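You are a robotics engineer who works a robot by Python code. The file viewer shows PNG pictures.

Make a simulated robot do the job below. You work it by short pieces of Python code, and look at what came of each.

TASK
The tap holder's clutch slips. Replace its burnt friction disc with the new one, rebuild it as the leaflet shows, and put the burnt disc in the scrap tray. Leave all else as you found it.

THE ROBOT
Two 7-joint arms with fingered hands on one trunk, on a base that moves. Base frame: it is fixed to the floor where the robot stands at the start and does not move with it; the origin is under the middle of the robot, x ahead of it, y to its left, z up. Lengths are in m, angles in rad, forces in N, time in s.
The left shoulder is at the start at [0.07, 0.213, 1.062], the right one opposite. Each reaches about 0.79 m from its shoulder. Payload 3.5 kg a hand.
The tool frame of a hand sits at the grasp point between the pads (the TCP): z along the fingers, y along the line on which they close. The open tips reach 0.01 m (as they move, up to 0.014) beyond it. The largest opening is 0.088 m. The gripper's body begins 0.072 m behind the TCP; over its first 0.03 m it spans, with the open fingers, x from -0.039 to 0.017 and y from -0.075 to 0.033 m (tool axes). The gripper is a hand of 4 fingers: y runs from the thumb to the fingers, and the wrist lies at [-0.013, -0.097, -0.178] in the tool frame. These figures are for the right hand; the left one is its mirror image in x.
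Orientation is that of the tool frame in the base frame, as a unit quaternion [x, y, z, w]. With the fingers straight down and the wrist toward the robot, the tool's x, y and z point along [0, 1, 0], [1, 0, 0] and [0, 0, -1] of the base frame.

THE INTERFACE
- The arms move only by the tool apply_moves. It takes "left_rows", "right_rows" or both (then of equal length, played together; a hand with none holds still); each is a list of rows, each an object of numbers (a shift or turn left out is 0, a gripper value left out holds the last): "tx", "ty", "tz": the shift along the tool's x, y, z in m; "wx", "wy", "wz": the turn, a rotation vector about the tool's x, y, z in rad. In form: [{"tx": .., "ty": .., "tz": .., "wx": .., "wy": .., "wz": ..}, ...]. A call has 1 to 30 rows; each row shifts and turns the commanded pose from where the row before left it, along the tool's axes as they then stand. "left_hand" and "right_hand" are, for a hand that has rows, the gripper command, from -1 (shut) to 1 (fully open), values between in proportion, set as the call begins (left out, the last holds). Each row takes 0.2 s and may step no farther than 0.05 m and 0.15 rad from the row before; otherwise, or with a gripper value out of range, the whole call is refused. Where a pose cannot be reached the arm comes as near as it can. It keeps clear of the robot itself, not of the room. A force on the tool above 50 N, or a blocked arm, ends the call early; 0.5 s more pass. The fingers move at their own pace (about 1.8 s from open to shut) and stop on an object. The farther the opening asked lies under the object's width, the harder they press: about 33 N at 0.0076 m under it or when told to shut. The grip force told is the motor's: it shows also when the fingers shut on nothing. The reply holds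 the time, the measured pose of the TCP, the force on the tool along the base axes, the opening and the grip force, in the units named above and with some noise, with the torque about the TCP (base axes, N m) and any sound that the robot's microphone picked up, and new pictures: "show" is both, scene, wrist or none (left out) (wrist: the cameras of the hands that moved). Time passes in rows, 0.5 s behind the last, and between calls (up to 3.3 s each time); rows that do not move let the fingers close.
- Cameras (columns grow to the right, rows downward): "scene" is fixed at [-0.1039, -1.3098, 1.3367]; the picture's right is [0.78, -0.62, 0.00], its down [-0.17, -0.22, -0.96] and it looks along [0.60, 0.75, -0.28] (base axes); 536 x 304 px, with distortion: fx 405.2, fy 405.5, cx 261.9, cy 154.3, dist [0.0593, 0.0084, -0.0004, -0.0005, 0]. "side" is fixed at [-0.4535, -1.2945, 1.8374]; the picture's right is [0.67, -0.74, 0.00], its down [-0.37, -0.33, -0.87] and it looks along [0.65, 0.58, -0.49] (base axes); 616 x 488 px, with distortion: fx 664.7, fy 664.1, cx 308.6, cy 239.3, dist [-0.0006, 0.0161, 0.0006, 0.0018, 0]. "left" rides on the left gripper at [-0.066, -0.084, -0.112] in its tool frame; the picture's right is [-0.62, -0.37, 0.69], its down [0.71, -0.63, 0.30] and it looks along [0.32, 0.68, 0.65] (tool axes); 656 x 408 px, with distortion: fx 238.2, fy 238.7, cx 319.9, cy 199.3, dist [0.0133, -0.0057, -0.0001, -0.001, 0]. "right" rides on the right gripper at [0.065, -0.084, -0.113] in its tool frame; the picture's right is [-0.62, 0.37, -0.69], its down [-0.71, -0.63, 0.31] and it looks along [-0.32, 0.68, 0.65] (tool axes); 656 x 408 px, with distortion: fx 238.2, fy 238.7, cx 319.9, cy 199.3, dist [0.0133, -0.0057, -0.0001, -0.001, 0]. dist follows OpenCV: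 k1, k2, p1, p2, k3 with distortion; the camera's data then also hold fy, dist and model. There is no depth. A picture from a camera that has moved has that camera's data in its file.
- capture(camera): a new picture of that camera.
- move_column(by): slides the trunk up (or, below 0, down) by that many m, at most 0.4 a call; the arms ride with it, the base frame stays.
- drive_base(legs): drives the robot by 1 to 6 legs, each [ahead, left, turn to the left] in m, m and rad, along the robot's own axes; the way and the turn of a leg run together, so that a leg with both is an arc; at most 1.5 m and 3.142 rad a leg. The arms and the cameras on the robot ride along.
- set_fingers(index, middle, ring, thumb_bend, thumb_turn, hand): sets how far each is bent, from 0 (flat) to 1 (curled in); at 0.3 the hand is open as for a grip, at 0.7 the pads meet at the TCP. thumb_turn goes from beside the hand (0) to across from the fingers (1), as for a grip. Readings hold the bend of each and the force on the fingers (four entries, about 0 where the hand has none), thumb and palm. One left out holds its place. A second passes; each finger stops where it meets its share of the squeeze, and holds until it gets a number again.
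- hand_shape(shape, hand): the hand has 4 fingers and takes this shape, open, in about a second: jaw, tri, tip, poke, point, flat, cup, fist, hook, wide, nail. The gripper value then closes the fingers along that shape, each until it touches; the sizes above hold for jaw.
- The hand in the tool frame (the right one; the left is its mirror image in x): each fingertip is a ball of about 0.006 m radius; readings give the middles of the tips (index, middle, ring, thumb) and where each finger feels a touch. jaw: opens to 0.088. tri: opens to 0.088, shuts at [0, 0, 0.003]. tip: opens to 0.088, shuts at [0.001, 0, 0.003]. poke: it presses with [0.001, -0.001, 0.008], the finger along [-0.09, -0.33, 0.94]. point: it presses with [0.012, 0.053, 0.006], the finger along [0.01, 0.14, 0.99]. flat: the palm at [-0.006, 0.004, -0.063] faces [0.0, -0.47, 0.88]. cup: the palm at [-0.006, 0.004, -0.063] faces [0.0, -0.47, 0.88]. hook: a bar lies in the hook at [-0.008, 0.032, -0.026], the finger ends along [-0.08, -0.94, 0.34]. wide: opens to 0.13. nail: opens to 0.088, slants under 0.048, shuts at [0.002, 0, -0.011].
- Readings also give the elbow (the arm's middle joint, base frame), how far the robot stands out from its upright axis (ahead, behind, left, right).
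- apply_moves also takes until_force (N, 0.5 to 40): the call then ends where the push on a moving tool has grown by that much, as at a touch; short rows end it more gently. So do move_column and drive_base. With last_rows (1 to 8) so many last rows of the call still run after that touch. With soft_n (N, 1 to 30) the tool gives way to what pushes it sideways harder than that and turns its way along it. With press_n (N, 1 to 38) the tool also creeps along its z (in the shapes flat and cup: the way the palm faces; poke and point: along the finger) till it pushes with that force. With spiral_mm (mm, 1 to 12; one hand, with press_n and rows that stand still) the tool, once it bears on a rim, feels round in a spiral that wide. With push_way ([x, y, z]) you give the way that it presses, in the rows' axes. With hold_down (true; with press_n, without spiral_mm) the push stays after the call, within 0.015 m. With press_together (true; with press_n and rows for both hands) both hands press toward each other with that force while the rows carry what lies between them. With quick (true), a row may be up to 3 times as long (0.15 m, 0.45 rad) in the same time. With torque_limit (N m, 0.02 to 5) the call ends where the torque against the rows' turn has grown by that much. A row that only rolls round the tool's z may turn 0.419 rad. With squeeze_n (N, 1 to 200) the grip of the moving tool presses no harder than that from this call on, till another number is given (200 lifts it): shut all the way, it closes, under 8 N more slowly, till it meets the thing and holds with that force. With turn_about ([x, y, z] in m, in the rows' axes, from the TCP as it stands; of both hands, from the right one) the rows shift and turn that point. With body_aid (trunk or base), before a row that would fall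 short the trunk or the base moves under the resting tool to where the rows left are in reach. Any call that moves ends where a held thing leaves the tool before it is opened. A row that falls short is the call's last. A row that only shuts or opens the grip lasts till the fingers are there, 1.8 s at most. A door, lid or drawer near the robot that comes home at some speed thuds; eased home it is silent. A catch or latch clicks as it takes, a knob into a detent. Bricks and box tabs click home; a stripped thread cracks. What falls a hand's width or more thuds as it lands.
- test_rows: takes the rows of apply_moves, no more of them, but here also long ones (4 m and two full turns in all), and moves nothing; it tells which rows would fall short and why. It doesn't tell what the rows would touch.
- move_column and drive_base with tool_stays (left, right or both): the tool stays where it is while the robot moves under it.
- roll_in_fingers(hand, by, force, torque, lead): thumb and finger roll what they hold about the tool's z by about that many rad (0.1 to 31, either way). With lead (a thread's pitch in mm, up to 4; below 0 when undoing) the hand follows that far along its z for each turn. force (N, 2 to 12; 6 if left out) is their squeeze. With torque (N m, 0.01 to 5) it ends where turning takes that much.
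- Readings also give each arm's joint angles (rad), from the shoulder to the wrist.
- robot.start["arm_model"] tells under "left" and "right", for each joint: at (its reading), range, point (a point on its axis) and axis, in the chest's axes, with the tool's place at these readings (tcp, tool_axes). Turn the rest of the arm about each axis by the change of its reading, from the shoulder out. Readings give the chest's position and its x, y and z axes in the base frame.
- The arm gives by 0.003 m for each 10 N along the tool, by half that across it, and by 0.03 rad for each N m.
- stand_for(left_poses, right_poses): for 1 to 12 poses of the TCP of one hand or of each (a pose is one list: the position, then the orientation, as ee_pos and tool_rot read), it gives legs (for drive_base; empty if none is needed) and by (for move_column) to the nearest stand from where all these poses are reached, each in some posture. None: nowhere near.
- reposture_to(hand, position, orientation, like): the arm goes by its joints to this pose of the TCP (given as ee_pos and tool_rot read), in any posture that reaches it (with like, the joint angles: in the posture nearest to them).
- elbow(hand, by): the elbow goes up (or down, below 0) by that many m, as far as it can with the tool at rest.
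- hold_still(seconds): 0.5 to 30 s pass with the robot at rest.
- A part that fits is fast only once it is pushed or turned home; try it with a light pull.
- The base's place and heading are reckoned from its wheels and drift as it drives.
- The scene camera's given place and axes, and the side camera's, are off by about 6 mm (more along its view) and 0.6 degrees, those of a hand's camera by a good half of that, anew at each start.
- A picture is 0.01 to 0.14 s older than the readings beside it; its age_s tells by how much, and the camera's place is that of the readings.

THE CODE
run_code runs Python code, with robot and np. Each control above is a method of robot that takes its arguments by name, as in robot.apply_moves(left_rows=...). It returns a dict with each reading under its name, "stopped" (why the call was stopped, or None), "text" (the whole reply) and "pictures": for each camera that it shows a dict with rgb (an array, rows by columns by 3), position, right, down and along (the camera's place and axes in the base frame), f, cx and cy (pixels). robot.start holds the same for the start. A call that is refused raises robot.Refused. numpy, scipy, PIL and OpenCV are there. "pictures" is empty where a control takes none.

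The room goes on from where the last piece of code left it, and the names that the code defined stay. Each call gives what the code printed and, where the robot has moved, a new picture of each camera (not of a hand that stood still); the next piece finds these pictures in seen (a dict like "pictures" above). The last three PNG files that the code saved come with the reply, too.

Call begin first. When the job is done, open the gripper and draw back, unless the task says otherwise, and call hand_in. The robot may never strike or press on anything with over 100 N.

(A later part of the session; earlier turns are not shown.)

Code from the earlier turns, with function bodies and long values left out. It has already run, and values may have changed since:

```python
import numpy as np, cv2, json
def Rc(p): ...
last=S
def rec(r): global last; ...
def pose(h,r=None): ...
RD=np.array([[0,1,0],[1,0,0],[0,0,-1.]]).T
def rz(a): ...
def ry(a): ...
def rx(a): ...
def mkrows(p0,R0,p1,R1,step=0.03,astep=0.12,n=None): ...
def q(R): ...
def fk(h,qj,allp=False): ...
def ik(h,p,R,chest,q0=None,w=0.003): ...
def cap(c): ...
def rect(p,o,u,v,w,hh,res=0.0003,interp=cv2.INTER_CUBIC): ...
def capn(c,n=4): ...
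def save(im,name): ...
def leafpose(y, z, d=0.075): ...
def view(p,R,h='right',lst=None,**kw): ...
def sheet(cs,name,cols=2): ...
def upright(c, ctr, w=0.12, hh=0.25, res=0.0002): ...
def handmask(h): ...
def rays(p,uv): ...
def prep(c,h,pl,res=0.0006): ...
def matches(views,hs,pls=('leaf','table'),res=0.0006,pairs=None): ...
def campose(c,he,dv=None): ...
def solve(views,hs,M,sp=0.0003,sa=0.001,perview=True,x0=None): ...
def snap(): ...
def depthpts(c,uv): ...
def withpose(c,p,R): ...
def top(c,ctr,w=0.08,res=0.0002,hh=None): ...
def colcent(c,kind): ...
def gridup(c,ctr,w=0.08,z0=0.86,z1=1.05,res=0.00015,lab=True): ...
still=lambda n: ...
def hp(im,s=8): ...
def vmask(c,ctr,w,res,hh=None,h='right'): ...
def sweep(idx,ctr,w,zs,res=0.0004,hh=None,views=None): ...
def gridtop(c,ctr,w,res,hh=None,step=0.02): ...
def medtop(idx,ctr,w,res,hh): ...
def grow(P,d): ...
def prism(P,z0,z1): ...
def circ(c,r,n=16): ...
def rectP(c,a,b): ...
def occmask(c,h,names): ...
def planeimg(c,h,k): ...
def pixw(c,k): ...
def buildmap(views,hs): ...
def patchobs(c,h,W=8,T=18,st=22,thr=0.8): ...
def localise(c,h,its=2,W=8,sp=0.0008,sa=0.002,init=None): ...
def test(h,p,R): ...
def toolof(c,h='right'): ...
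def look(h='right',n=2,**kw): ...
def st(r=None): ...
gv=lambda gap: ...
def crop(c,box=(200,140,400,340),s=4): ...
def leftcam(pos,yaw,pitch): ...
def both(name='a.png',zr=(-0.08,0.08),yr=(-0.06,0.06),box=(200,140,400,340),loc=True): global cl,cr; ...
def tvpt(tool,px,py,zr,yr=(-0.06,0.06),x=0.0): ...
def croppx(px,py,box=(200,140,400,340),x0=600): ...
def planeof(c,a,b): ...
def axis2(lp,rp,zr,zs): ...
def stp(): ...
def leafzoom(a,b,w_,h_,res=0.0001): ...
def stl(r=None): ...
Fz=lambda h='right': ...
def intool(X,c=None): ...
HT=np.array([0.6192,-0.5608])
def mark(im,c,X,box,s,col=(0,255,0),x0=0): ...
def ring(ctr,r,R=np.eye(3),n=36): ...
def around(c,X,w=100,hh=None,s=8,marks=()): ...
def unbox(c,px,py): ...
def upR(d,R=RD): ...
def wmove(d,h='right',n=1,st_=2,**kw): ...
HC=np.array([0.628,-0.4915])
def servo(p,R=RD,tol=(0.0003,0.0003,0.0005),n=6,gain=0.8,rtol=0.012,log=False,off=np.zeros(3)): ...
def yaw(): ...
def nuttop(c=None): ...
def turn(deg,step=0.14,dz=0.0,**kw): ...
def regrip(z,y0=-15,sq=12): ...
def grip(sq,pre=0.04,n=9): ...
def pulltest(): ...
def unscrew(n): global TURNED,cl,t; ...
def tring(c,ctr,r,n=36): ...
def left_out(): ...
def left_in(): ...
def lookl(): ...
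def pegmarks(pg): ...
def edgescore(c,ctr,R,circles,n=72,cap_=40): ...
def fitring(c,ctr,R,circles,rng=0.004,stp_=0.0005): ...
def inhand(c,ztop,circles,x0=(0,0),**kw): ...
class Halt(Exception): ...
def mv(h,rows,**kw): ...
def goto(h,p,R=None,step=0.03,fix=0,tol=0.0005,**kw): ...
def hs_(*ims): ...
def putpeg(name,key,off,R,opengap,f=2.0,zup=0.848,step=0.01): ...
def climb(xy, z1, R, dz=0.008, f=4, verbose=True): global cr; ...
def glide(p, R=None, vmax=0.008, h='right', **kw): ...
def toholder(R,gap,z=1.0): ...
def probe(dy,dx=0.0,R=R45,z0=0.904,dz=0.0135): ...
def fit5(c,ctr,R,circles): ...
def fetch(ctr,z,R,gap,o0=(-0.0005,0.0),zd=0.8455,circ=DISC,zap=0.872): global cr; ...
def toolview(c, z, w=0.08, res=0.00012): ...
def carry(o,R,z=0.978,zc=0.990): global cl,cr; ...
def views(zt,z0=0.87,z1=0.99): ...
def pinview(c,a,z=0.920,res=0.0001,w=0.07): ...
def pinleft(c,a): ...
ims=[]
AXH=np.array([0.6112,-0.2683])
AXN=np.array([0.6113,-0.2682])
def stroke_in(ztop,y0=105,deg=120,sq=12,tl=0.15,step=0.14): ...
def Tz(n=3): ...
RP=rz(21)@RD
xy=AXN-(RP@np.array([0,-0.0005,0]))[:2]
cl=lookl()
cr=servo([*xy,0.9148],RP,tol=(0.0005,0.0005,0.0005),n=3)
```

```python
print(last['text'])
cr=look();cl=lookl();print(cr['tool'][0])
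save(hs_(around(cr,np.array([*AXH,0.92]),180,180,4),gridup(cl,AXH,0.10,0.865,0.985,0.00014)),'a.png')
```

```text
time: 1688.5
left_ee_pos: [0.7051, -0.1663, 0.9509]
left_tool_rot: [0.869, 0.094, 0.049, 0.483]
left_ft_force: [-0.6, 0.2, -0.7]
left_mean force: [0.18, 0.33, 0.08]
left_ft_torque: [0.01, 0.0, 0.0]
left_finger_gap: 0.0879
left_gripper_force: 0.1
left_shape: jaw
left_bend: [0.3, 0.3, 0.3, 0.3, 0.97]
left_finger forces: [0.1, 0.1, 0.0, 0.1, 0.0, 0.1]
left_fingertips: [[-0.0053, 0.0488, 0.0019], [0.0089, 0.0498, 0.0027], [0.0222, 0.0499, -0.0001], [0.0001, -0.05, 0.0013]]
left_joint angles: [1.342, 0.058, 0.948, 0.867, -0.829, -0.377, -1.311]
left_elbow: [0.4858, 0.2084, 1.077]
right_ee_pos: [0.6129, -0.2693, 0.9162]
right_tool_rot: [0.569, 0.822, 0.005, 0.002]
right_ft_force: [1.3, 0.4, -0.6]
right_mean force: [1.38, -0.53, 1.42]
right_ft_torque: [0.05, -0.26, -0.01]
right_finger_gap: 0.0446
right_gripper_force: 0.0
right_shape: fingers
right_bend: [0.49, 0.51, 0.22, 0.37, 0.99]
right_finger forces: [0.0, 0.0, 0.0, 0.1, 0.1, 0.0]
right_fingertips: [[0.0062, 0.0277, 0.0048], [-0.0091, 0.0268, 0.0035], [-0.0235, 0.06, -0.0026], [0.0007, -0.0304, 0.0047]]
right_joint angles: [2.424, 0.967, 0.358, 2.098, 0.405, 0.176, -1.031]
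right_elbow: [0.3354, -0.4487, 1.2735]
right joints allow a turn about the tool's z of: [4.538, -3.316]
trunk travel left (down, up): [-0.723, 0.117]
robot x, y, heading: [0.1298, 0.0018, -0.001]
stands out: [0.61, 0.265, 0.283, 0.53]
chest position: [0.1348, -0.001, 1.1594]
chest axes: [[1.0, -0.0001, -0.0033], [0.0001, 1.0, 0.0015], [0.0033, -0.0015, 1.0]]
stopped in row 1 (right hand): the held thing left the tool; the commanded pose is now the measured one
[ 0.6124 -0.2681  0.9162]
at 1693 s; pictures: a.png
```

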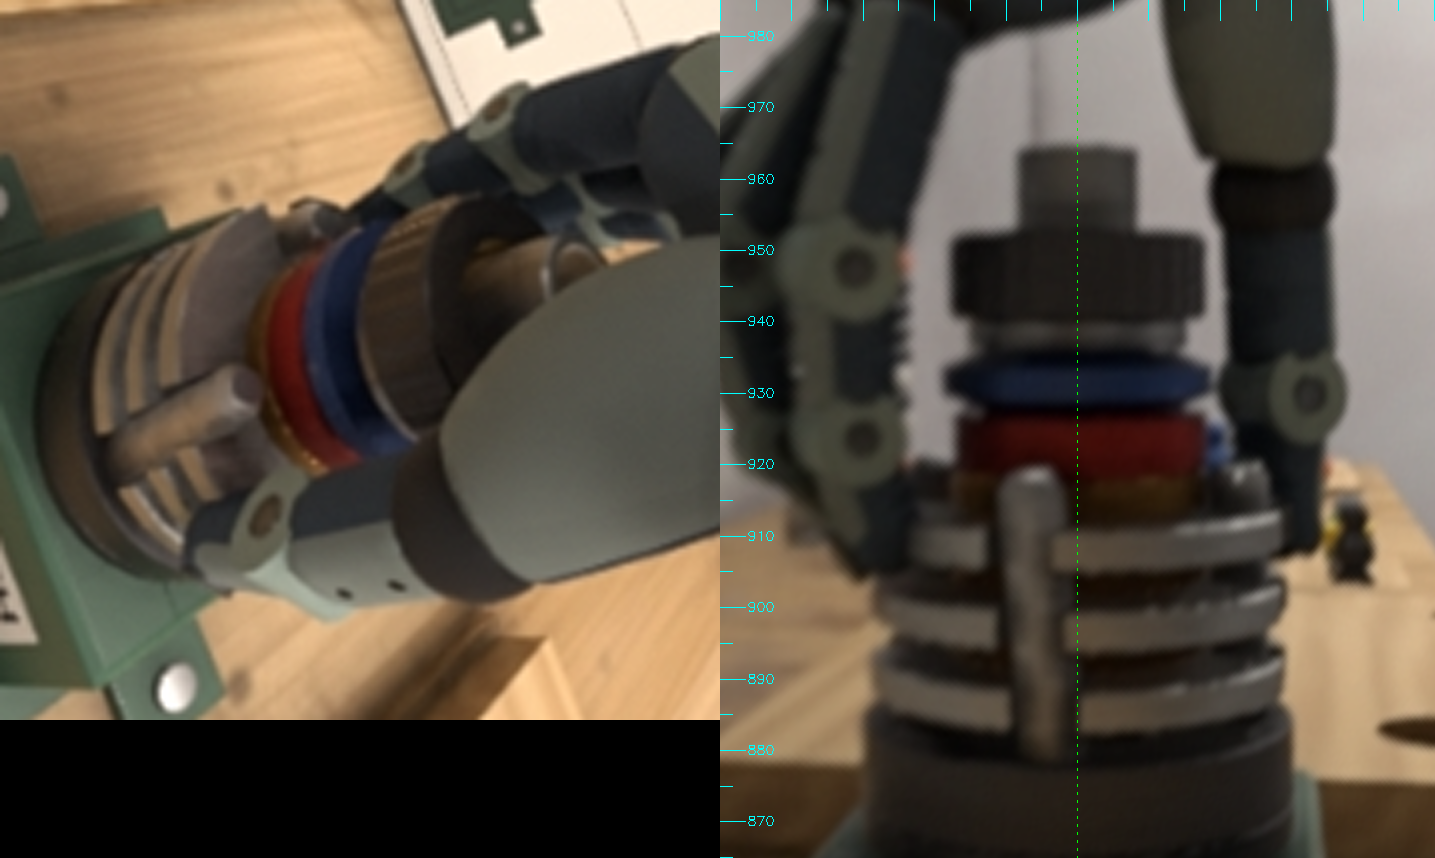

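```python
r=rec(robot.set_fingers(index=0.34,middle=0.34,thumb_bend=0.3,hand='right'));st();print(last['right_bend'])
mv('right',still(4));st();print(last['right_bend'])
cr=look();cl=lookl();print(cr['tool'][0],nuttop(cl)[0])
save(hs_(around(cr,np.array([*AXH,0.92]),180,180,4),gridup(cl,AXH,0.10,0.865,0.985,0.00014)),'a.png')
```

```text
pos [0.6126, -0.2688, 0.9162] F [0.04, -0.1, 0.93] T [0.04, -0.02, 0.02] gap 0.0783 grip 0.1 ff [0.0, 0.1, 0.0, 0.1, 0.1, 0.1] tips [[5.1, 43.7, 3.6], [-8.6, 45.9, 3.0], [-0.6, -50.8, 1.2]] stop None []
[0.36, 0.34, 0.22, 0.37, 0.97]
pos [0.6124, -0.2688, 0.9163] F [-0.17, -0.08, 0.11] T [-0.02, 0.04, 0.0] gap 0.0823 grip 0.2 ff [0.0, 0.1, 0.0, 0.0, 0.0, 0.0] tips [[4.9, 46.7, 3.0], [-8.6, 45.9, 3.0], [-0.6, -50.8, 1.2]] stop None []
[0.32, 0.34, 0.22, 0.34, 0.98]
[ 0.6121 -0.268   0.9162] [0.9523 0.9525]
at 1695 s; pictures: scene, right, side, a.png
```

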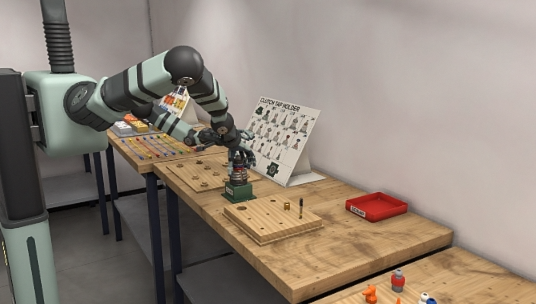

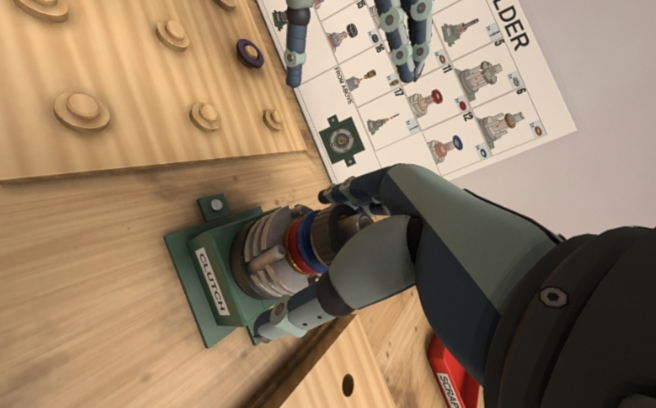

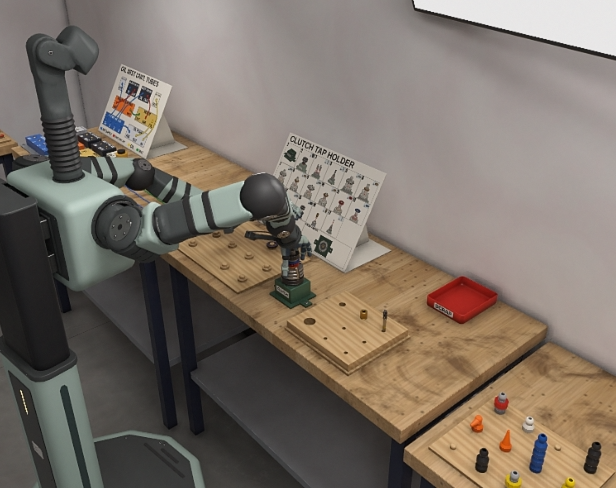

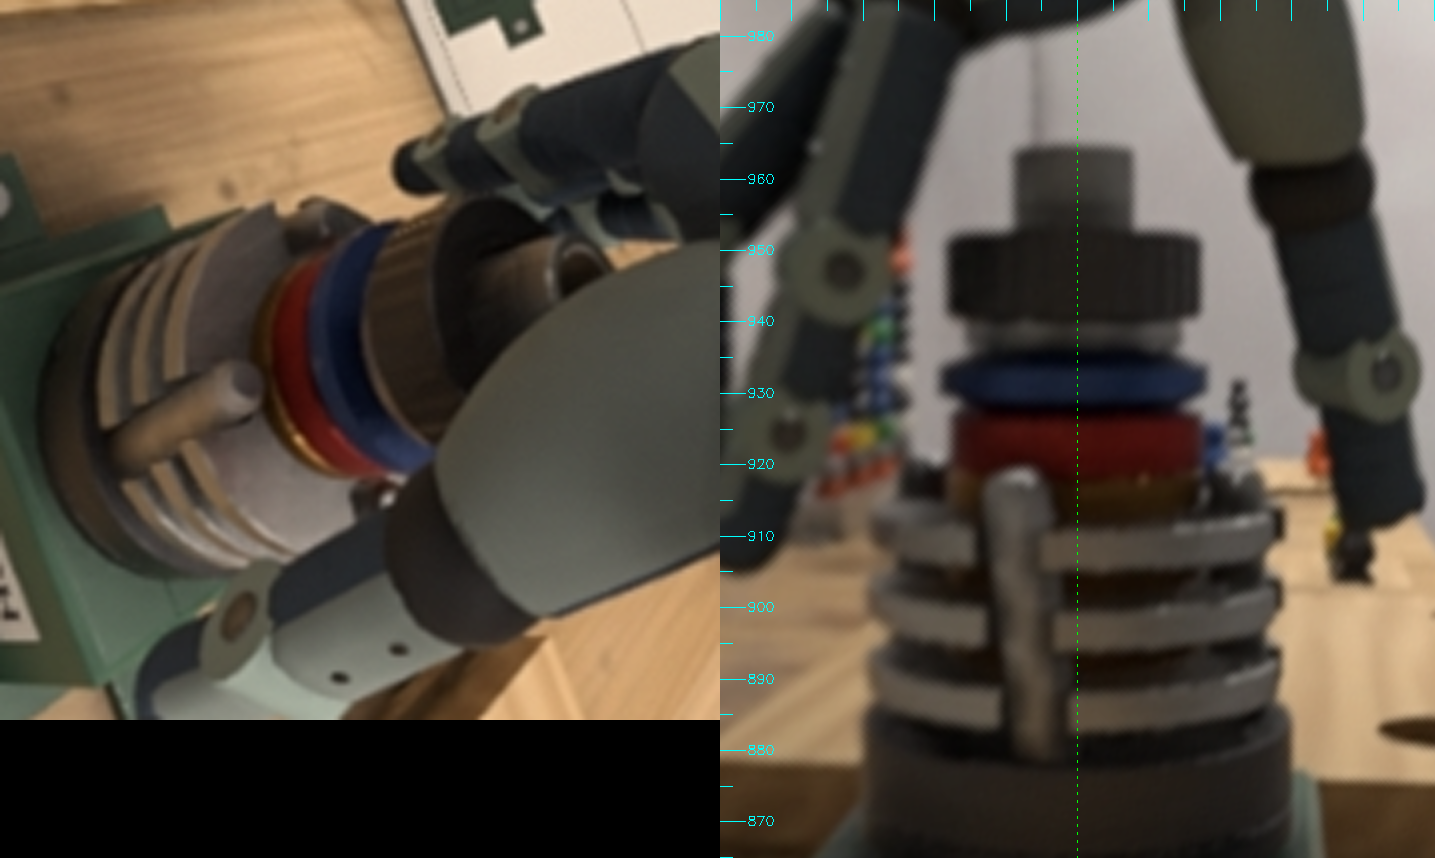

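```python
goto('right',[*xy,0.978],RP,step=0.01)
rec(robot.hand_shape(shape='tri',hand='right'))
mv('right',still(8),right_hand=gv(0.07),squeeze_n=10);print(np.array(last['right_fingertips'])*1e3,last['right_bend'],last['right_shape'])
RP=rz(29)@RD;oA=np.array([0.0037,-0.0005,0])
xy=AXN-(RP@oA)[:2]
goto('right',[*xy,0.945],RP,step=0.01,until_force=2)
ok=climb(xy,0.9158,RP,dz=0.007,f=1.5)
st();cl=lookl()
save(hs_(around(cr,np.array([*AXH,0.92]),180,180,4),gridup(cl,AXH,0.10,0.865,0.985,0.00014)),'a.png')
```

```text
[[  7.4  41.2   4.4]
 [ -7.9  42.    4.3]
 [-20.5  -5.9 -46.1]
 [  0.5 -41.8   3.5]] [0.38, 0.38, 0.95, 0.37, 0.99] tri
   at [ 614.6 -273.1  945.3] F [-0.21, 0.09, -0.1] gap 0.0718
   at [ 613.4 -271.8  937.7] F [0.27, 0.02, -0.16] gap 0.0718
   at [ 614.5 -271.3  932.1] F [0.29, 0.28, 0.34] gap 0.0718
   at [ 614.5 -270.8  924.9] F [-0.36, 0.42, 0.0] gap 0.0718
   at [ 612.2 -270.9  917.4] F [0.03, 0.16, -0.05] gap 0.0718
   at [ 614.5 -270.7  915.4] F [-0.33, -0.11, 0.13] gap 0.0718
pos [0.6149, -0.2707, 0.9165] F [-0.33, -0.11, 0.13] T [0.02, 0.0, 0.0] gap 0.0718 grip 0.1 ff [0.0, 0.0, 0.1, 0.1, 0.1, 0.1] tips [[7.4, 41.2, 4.4], [-7.5, 40.8, 2.9], [0.5, -41.8, 3.5]] stop None []
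at 1710 s; pictures: scene, right, side, a.png
```

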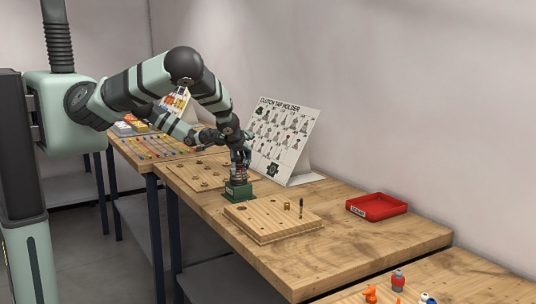

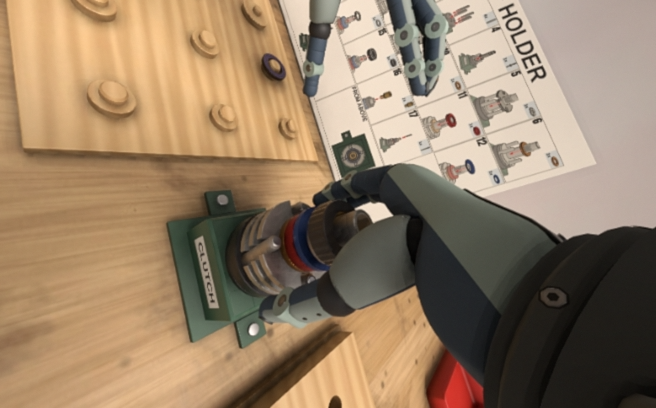

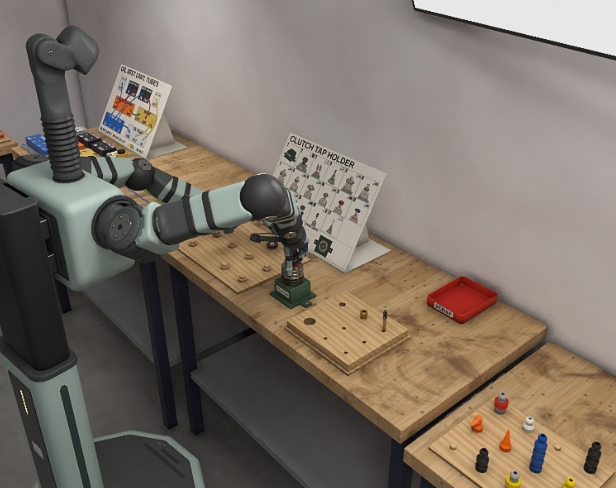

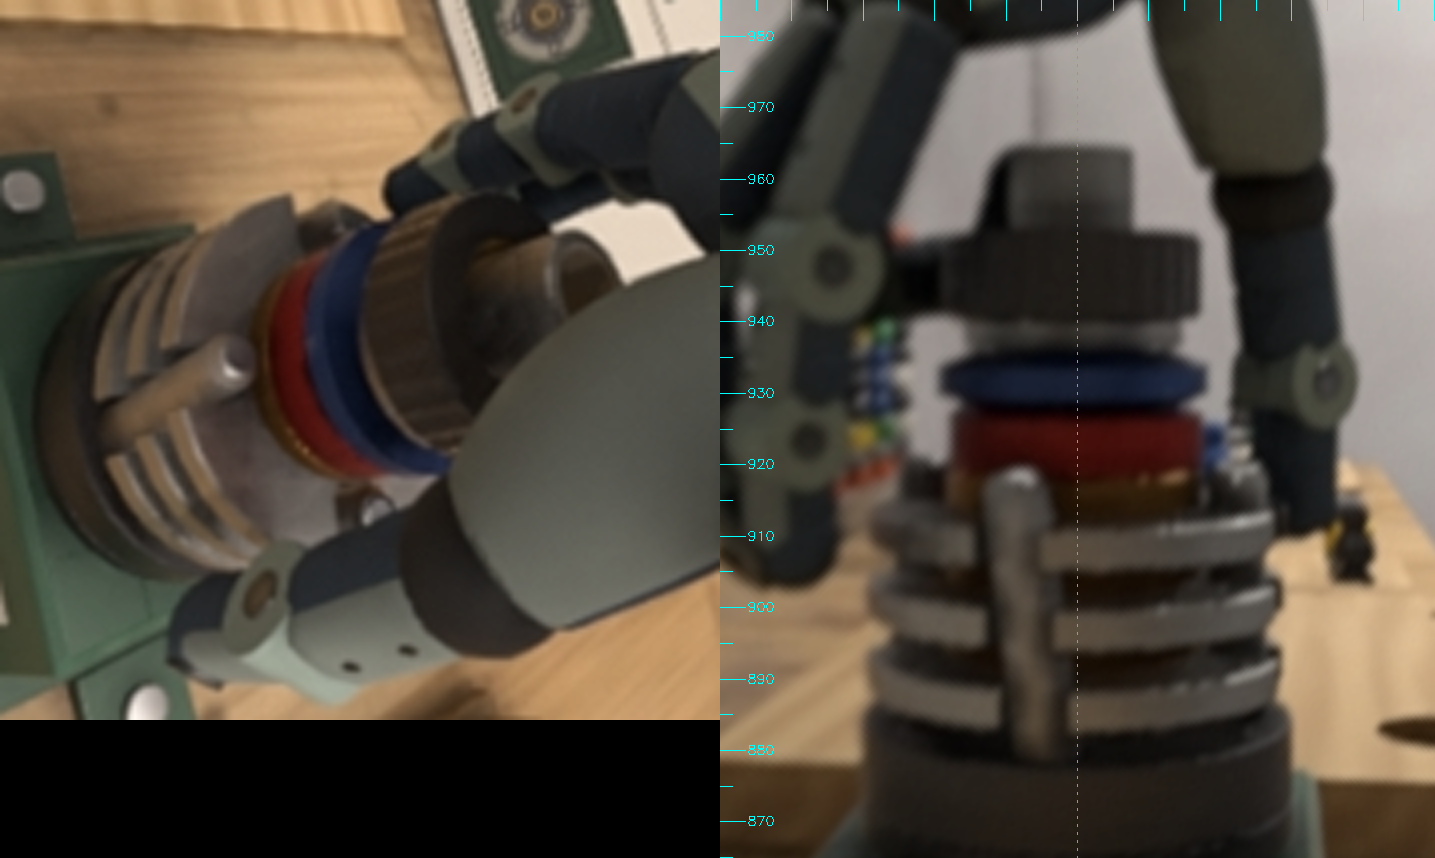

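```python
cr=servo([*xy,0.9150],RP,tol=(0.0006,0.0006,0.0005),n=2)
mv('right',still(7),right_hand=-1,squeeze_n=10);st()
ims=[];cl=lookl();ims.append(gridup(cl,AXH,0.09,0.87,0.97,0.00013))
tp=np.array(last['right_fingertips'])
if min(last['right_finger forces'][:2])>1.5 and tp[0,1]-tp[3,1]>0.061:
    r=turn(4,step=0.02,torque_limit=0.4,turn_about=list(oA));st();print(yaw())
    cl=lookl();ims.append(gridup(cl,AXH,0.09,0.87,0.97,0.00013))
save(hs_(*ims),'a.png')
```

```text
servo 1 err mm [ 0.06 -0.45 -0.3 ] mrad [-1. -2. -4.] sd 0.15
pos [0.6158, -0.2713, 0.916] F [1.34, -1.11, 0.88] T [0.01, -0.32, -0.08] gap 0.0431 grip 9.4 ff [0.1, 0.1, 0.0, 0.0, 0.0, 0.0] tips [[6.6, 28.0, 4.3], [-8.1, 23.7, 2.8], [-1.7, -30.7, 3.1]] stop None []
at 1714 s; pictures: scene, right, side, a.png
```

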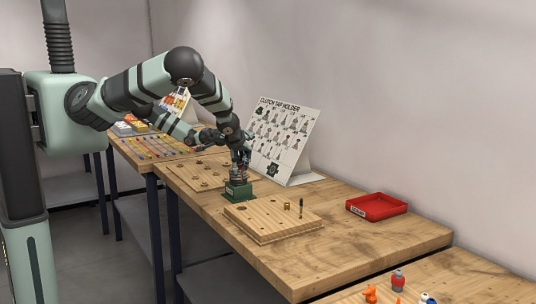

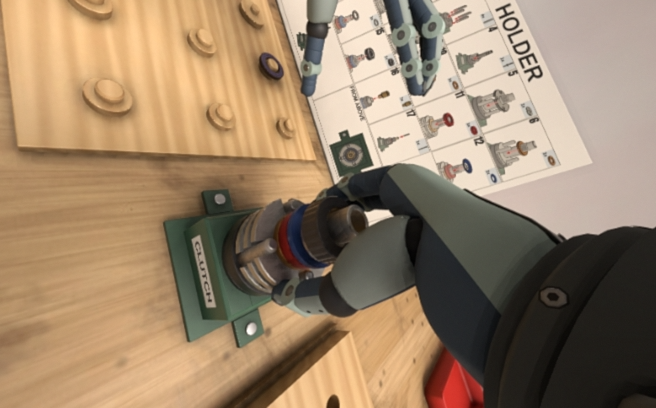

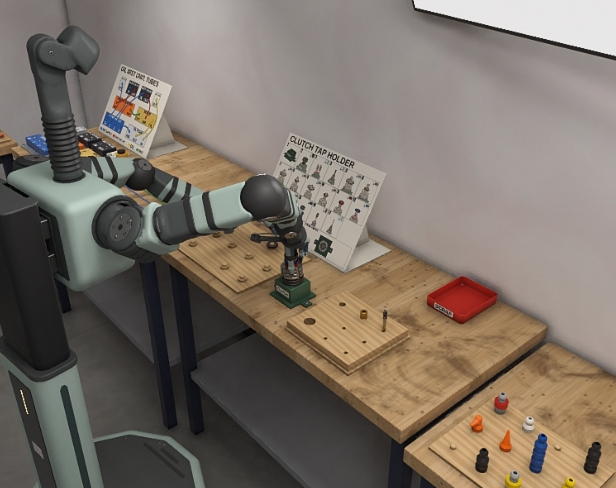

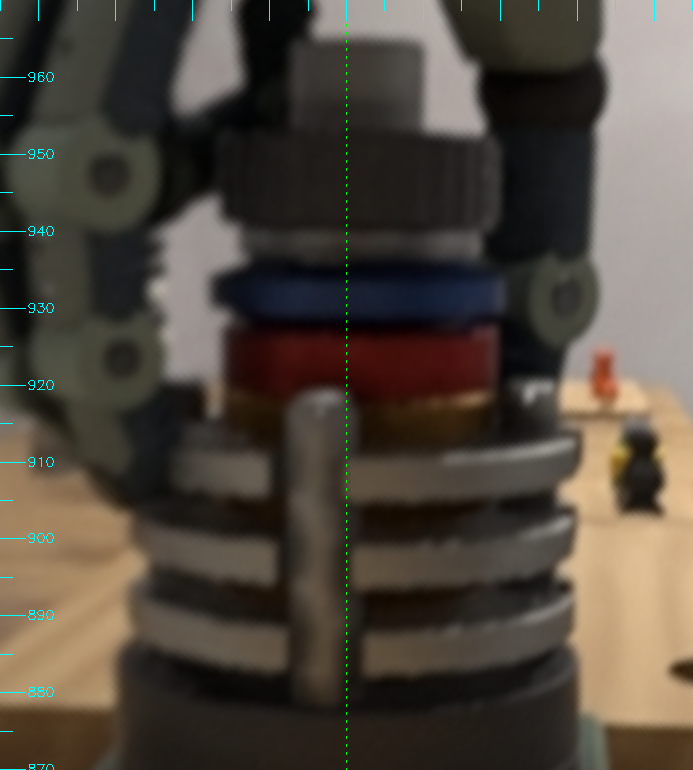

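```python
cr=look();p,R=cr['tool'];print(p)
tp=[p+R@np.array(t) for t in last['right_fingertips']]
for t in tp: print((t-[*AXN,0])*1e3,np.hypot(*(t[:2]-AXN))*1e3,np.degrees(np.arctan2(*(t[:2]-AXN)[::-1])))
mk=[ring([*AXN,0.914],0.0285,n=72),np.array(tp)]
save(hs_(around(cr,np.array([*AXH,0.915]),130,150,6,mk),around(cl,np.array([*AXH,0.915]),110,110,7,mk)),'a.png')
```

```text
[ 0.6163 -0.273   0.9166]
[ 26.4695  14.378  912.42  ] 30.12245880185071 28.510357047074525
[ 29.7027  -0.5908 913.9403] 29.708574319977334 -1.1395493997998978
[ 10.4974 -25.1764 971.3216] 27.27723410925536 -67.3661311130984
[-21.146  -20.9486 913.3227] 29.765692430419335 -135.2687200598426
at 1714 s; pictures: a.png
```

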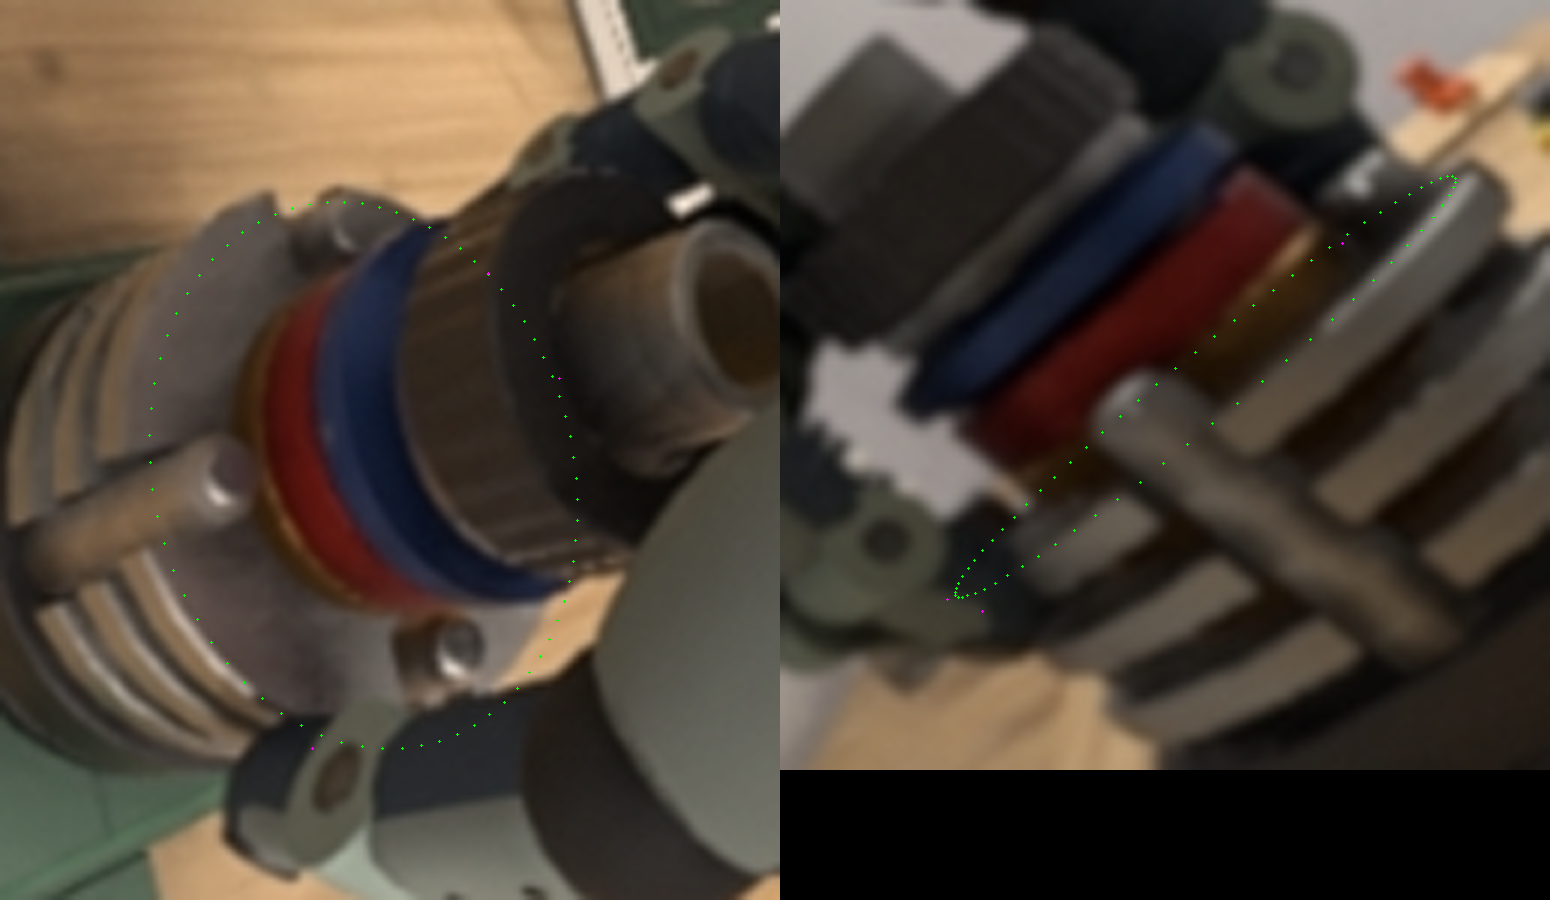

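```python
oA2=intool(np.array([*AXN,0.916]))*[1,1,0];print(oA2)
try:
    r=turn(3.5,step=0.02,torque_limit=0.3,turn_about=list(oA2));st();print(yaw())
except Halt as e: print('halt',e)
ims=[];cl=lookl();ims.append(gridup(cl,AXH,0.09,0.87,0.97,0.00013))
mv('right',still(7),right_hand=gv(0.072));st()
cl=lookl();ims.append(gridup(cl,AXH,0.09,0.87,0.97,0.00013));print(nuttop(cl)[0])
save(hs_(*ims),'a.png')
```

```text
[ 0.0066 -0.0021  0.    ]
pos [0.6148, -0.2732, 0.9156] F [6.74, -6.26, 1.76] T [-0.01, -0.05, -0.13] gap 0.0477 grip 10.4 ff [0.0, 0.9, 0.0, 0.0, 0.0, 0.0] tips [[7.5, 33.1, 4.3], [-9.2, 22.8, 4.0], [-0.2, -32.8, 1.4]] stop None [('right_touch', [None, [-0.006, 0.0201, 0.0053], None, None])]
31.846710943050756
pos [0.6157, -0.275, 0.9167] F [0.43, -0.36, 0.04] T [0.0, 0.01, -0.02] gap 0.0734 grip 0.2 ff [0.1, 0.1, 0.1, 0.0, 0.0, 0.0] tips [[6.8, 41.6, 3.6], [-6.6, 41.8, 2.8], [-0.6, -42.8, 3.1]] stop None []
[0.9636 0.9525]
at 1719 s; pictures: scene, right, side, a.png
```

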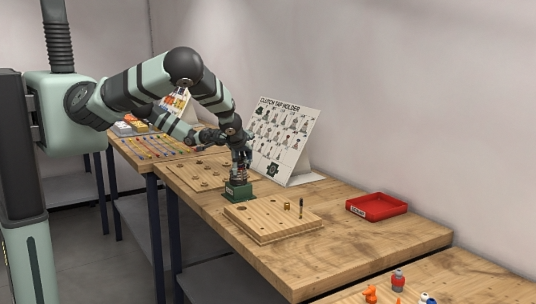

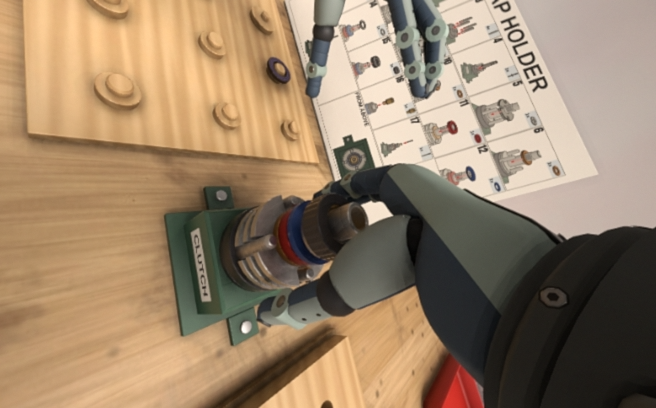

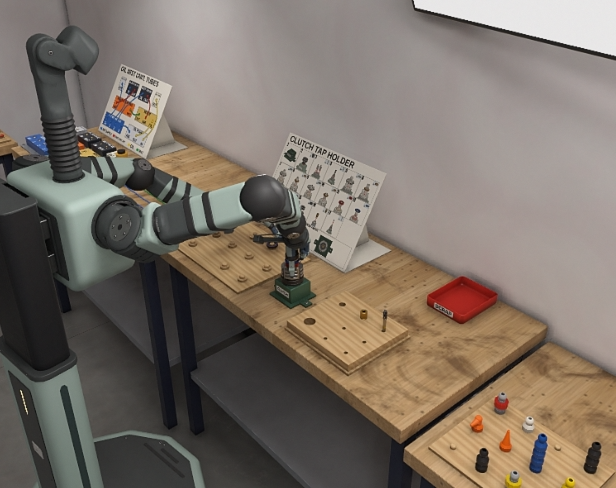

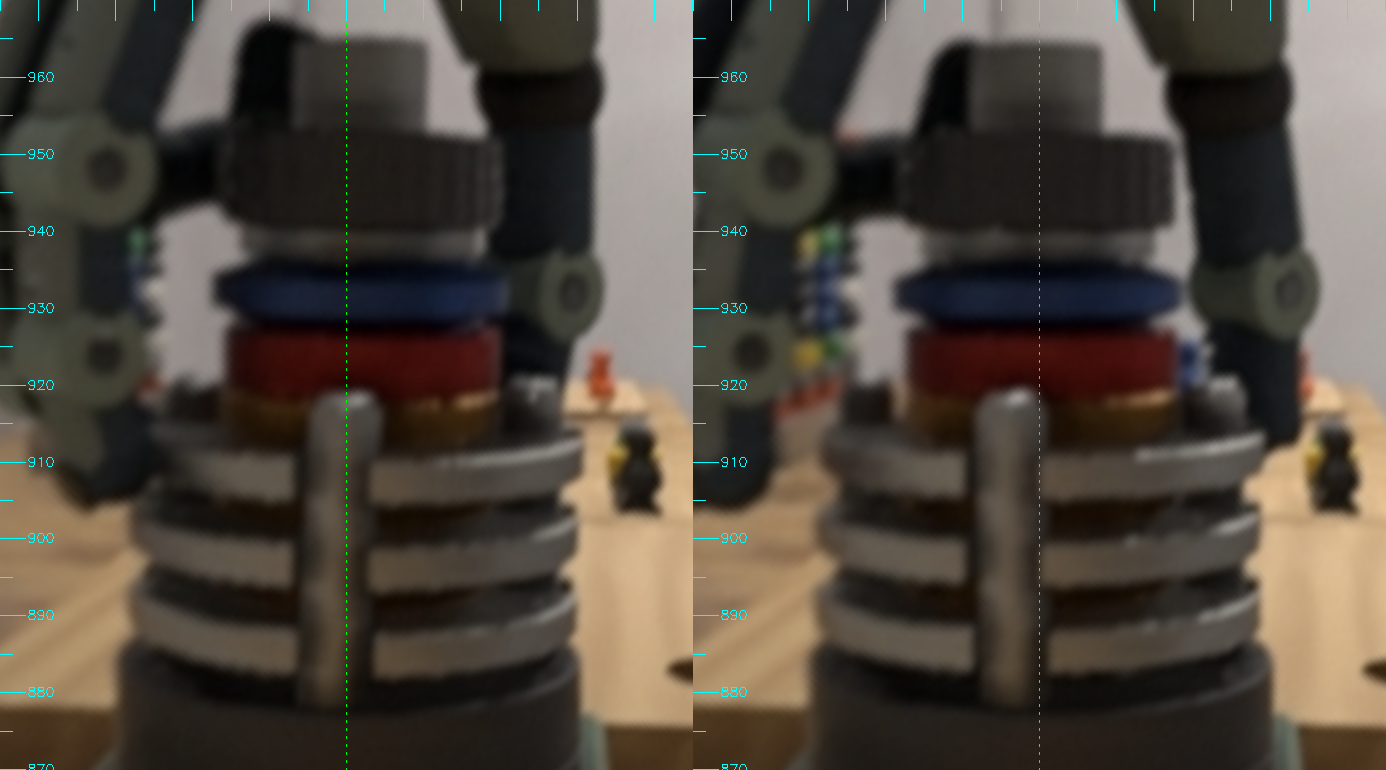

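```python
p0=pose('right')[0]
goto('right',[p0[0],p0[1],0.98],None,step=0.008,until_force=3)
goto('right',[*AXN,0.98],rz(0)@RD,step=0.01)
c1=look();cl=lookl();print(nuttop(cl)[0])
goto('right',[*AXN,0.98],rz(85)@RD,step=0.01)
c2=look()
save(hs_(pinview(c1,-8,w=0.08,res=0.00012),pinview(c2,-8,w=0.08,res=0.00012)),'a.png')
save(hs_(around(c1,np.array([*AXH,0.91]),110,110,6),around(c2,np.array([*AXH,0.91]),110,110,6)),'b.png')
save(gridup(cl,AXH,0.09,0.87,0.97,0.00011),'c.png')
```

```text
[0.9525 0.9522]
at 1727 s; pictures: scene, right, side, a.png, b.png, c.png
```

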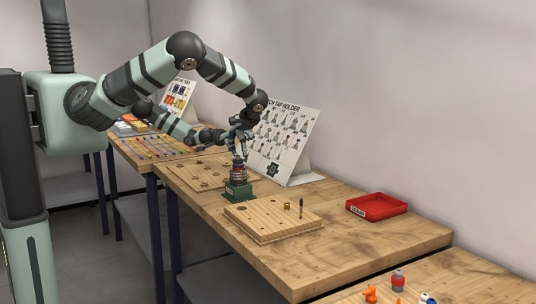

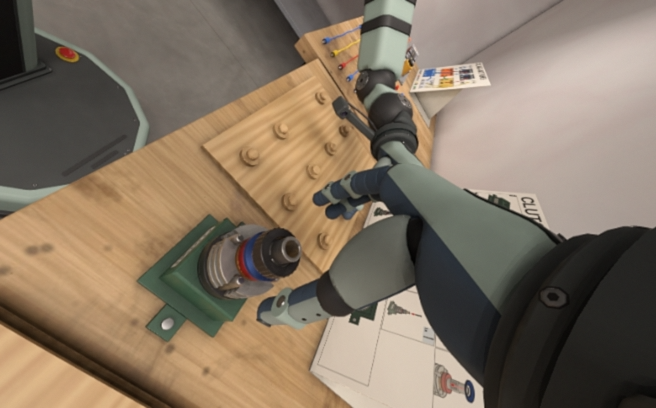

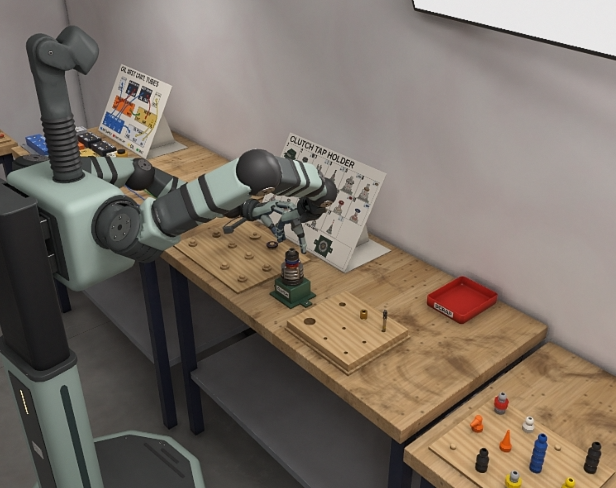

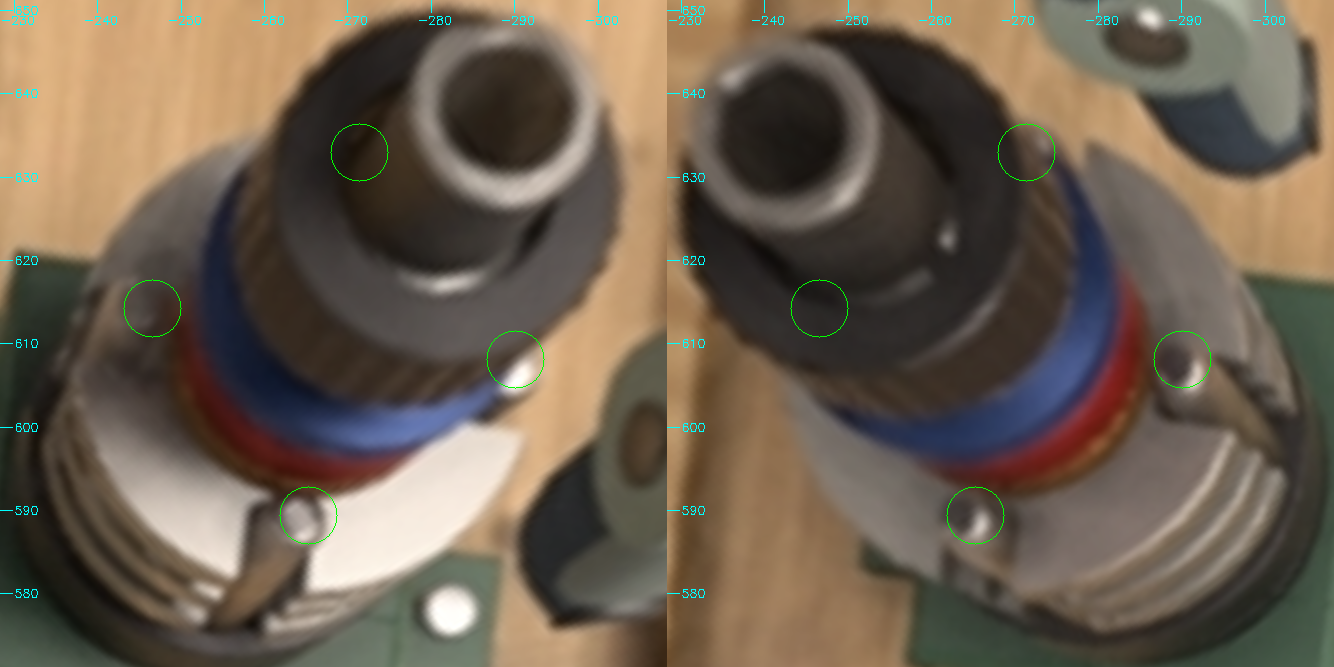

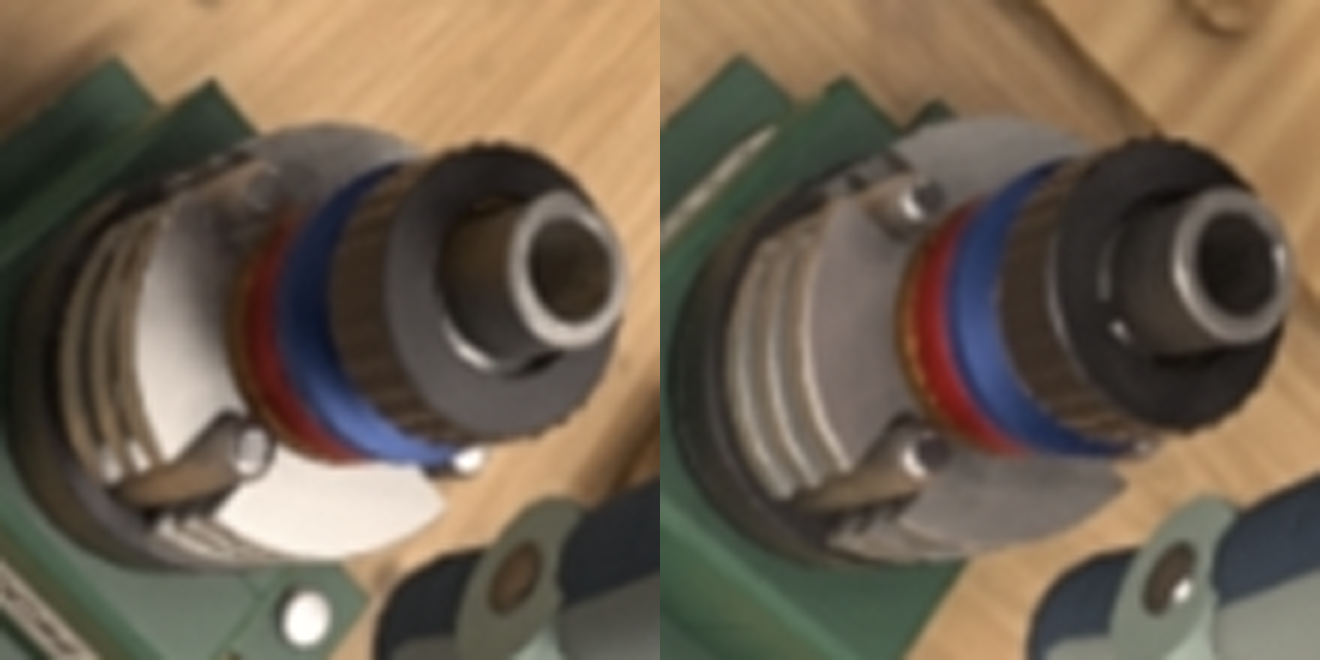

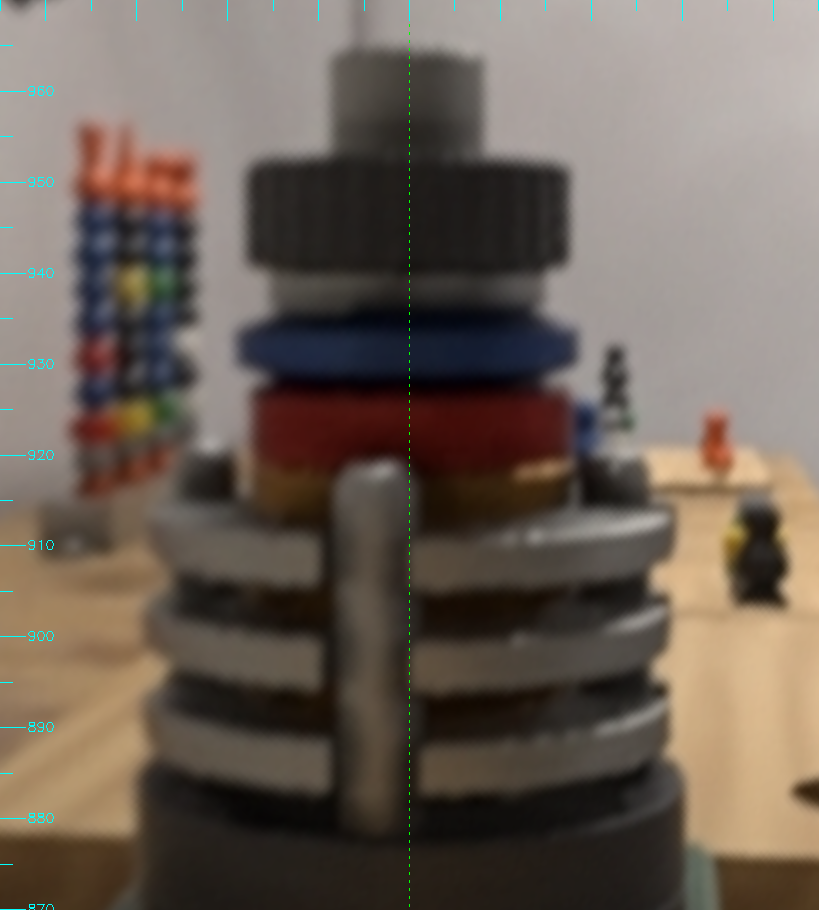

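```python
R15=rz(15)@RD
goto('right',[*AXN,1.0],R15,step=0.015)
goto('right',[*HC[:2],0.99],R15,step=0.025,right_hand=gv(0.036))
goto('right',[*HC[:2],0.895],R15,step=0.02,until_force=3)
cr=look();print(cr['tool'][0],cr['inf'])
save(hs_(gridtop(cr,[*HC[:2],0.8675],0.04,0.00006,step=0.005),around(cr,np.array([*HT[:2],0.875]),120,120,5)),'a.png')
```

```text
[ 0.6299 -0.4907  0.8982] {'n': 381, 'sd': 0.21, 'rms': 0.042, 'd': array([-0.1,  0.1,  0.2,  0.8, -2. ,  1.1])}
at 1737 s; pictures: scene, right, side, a.png
```

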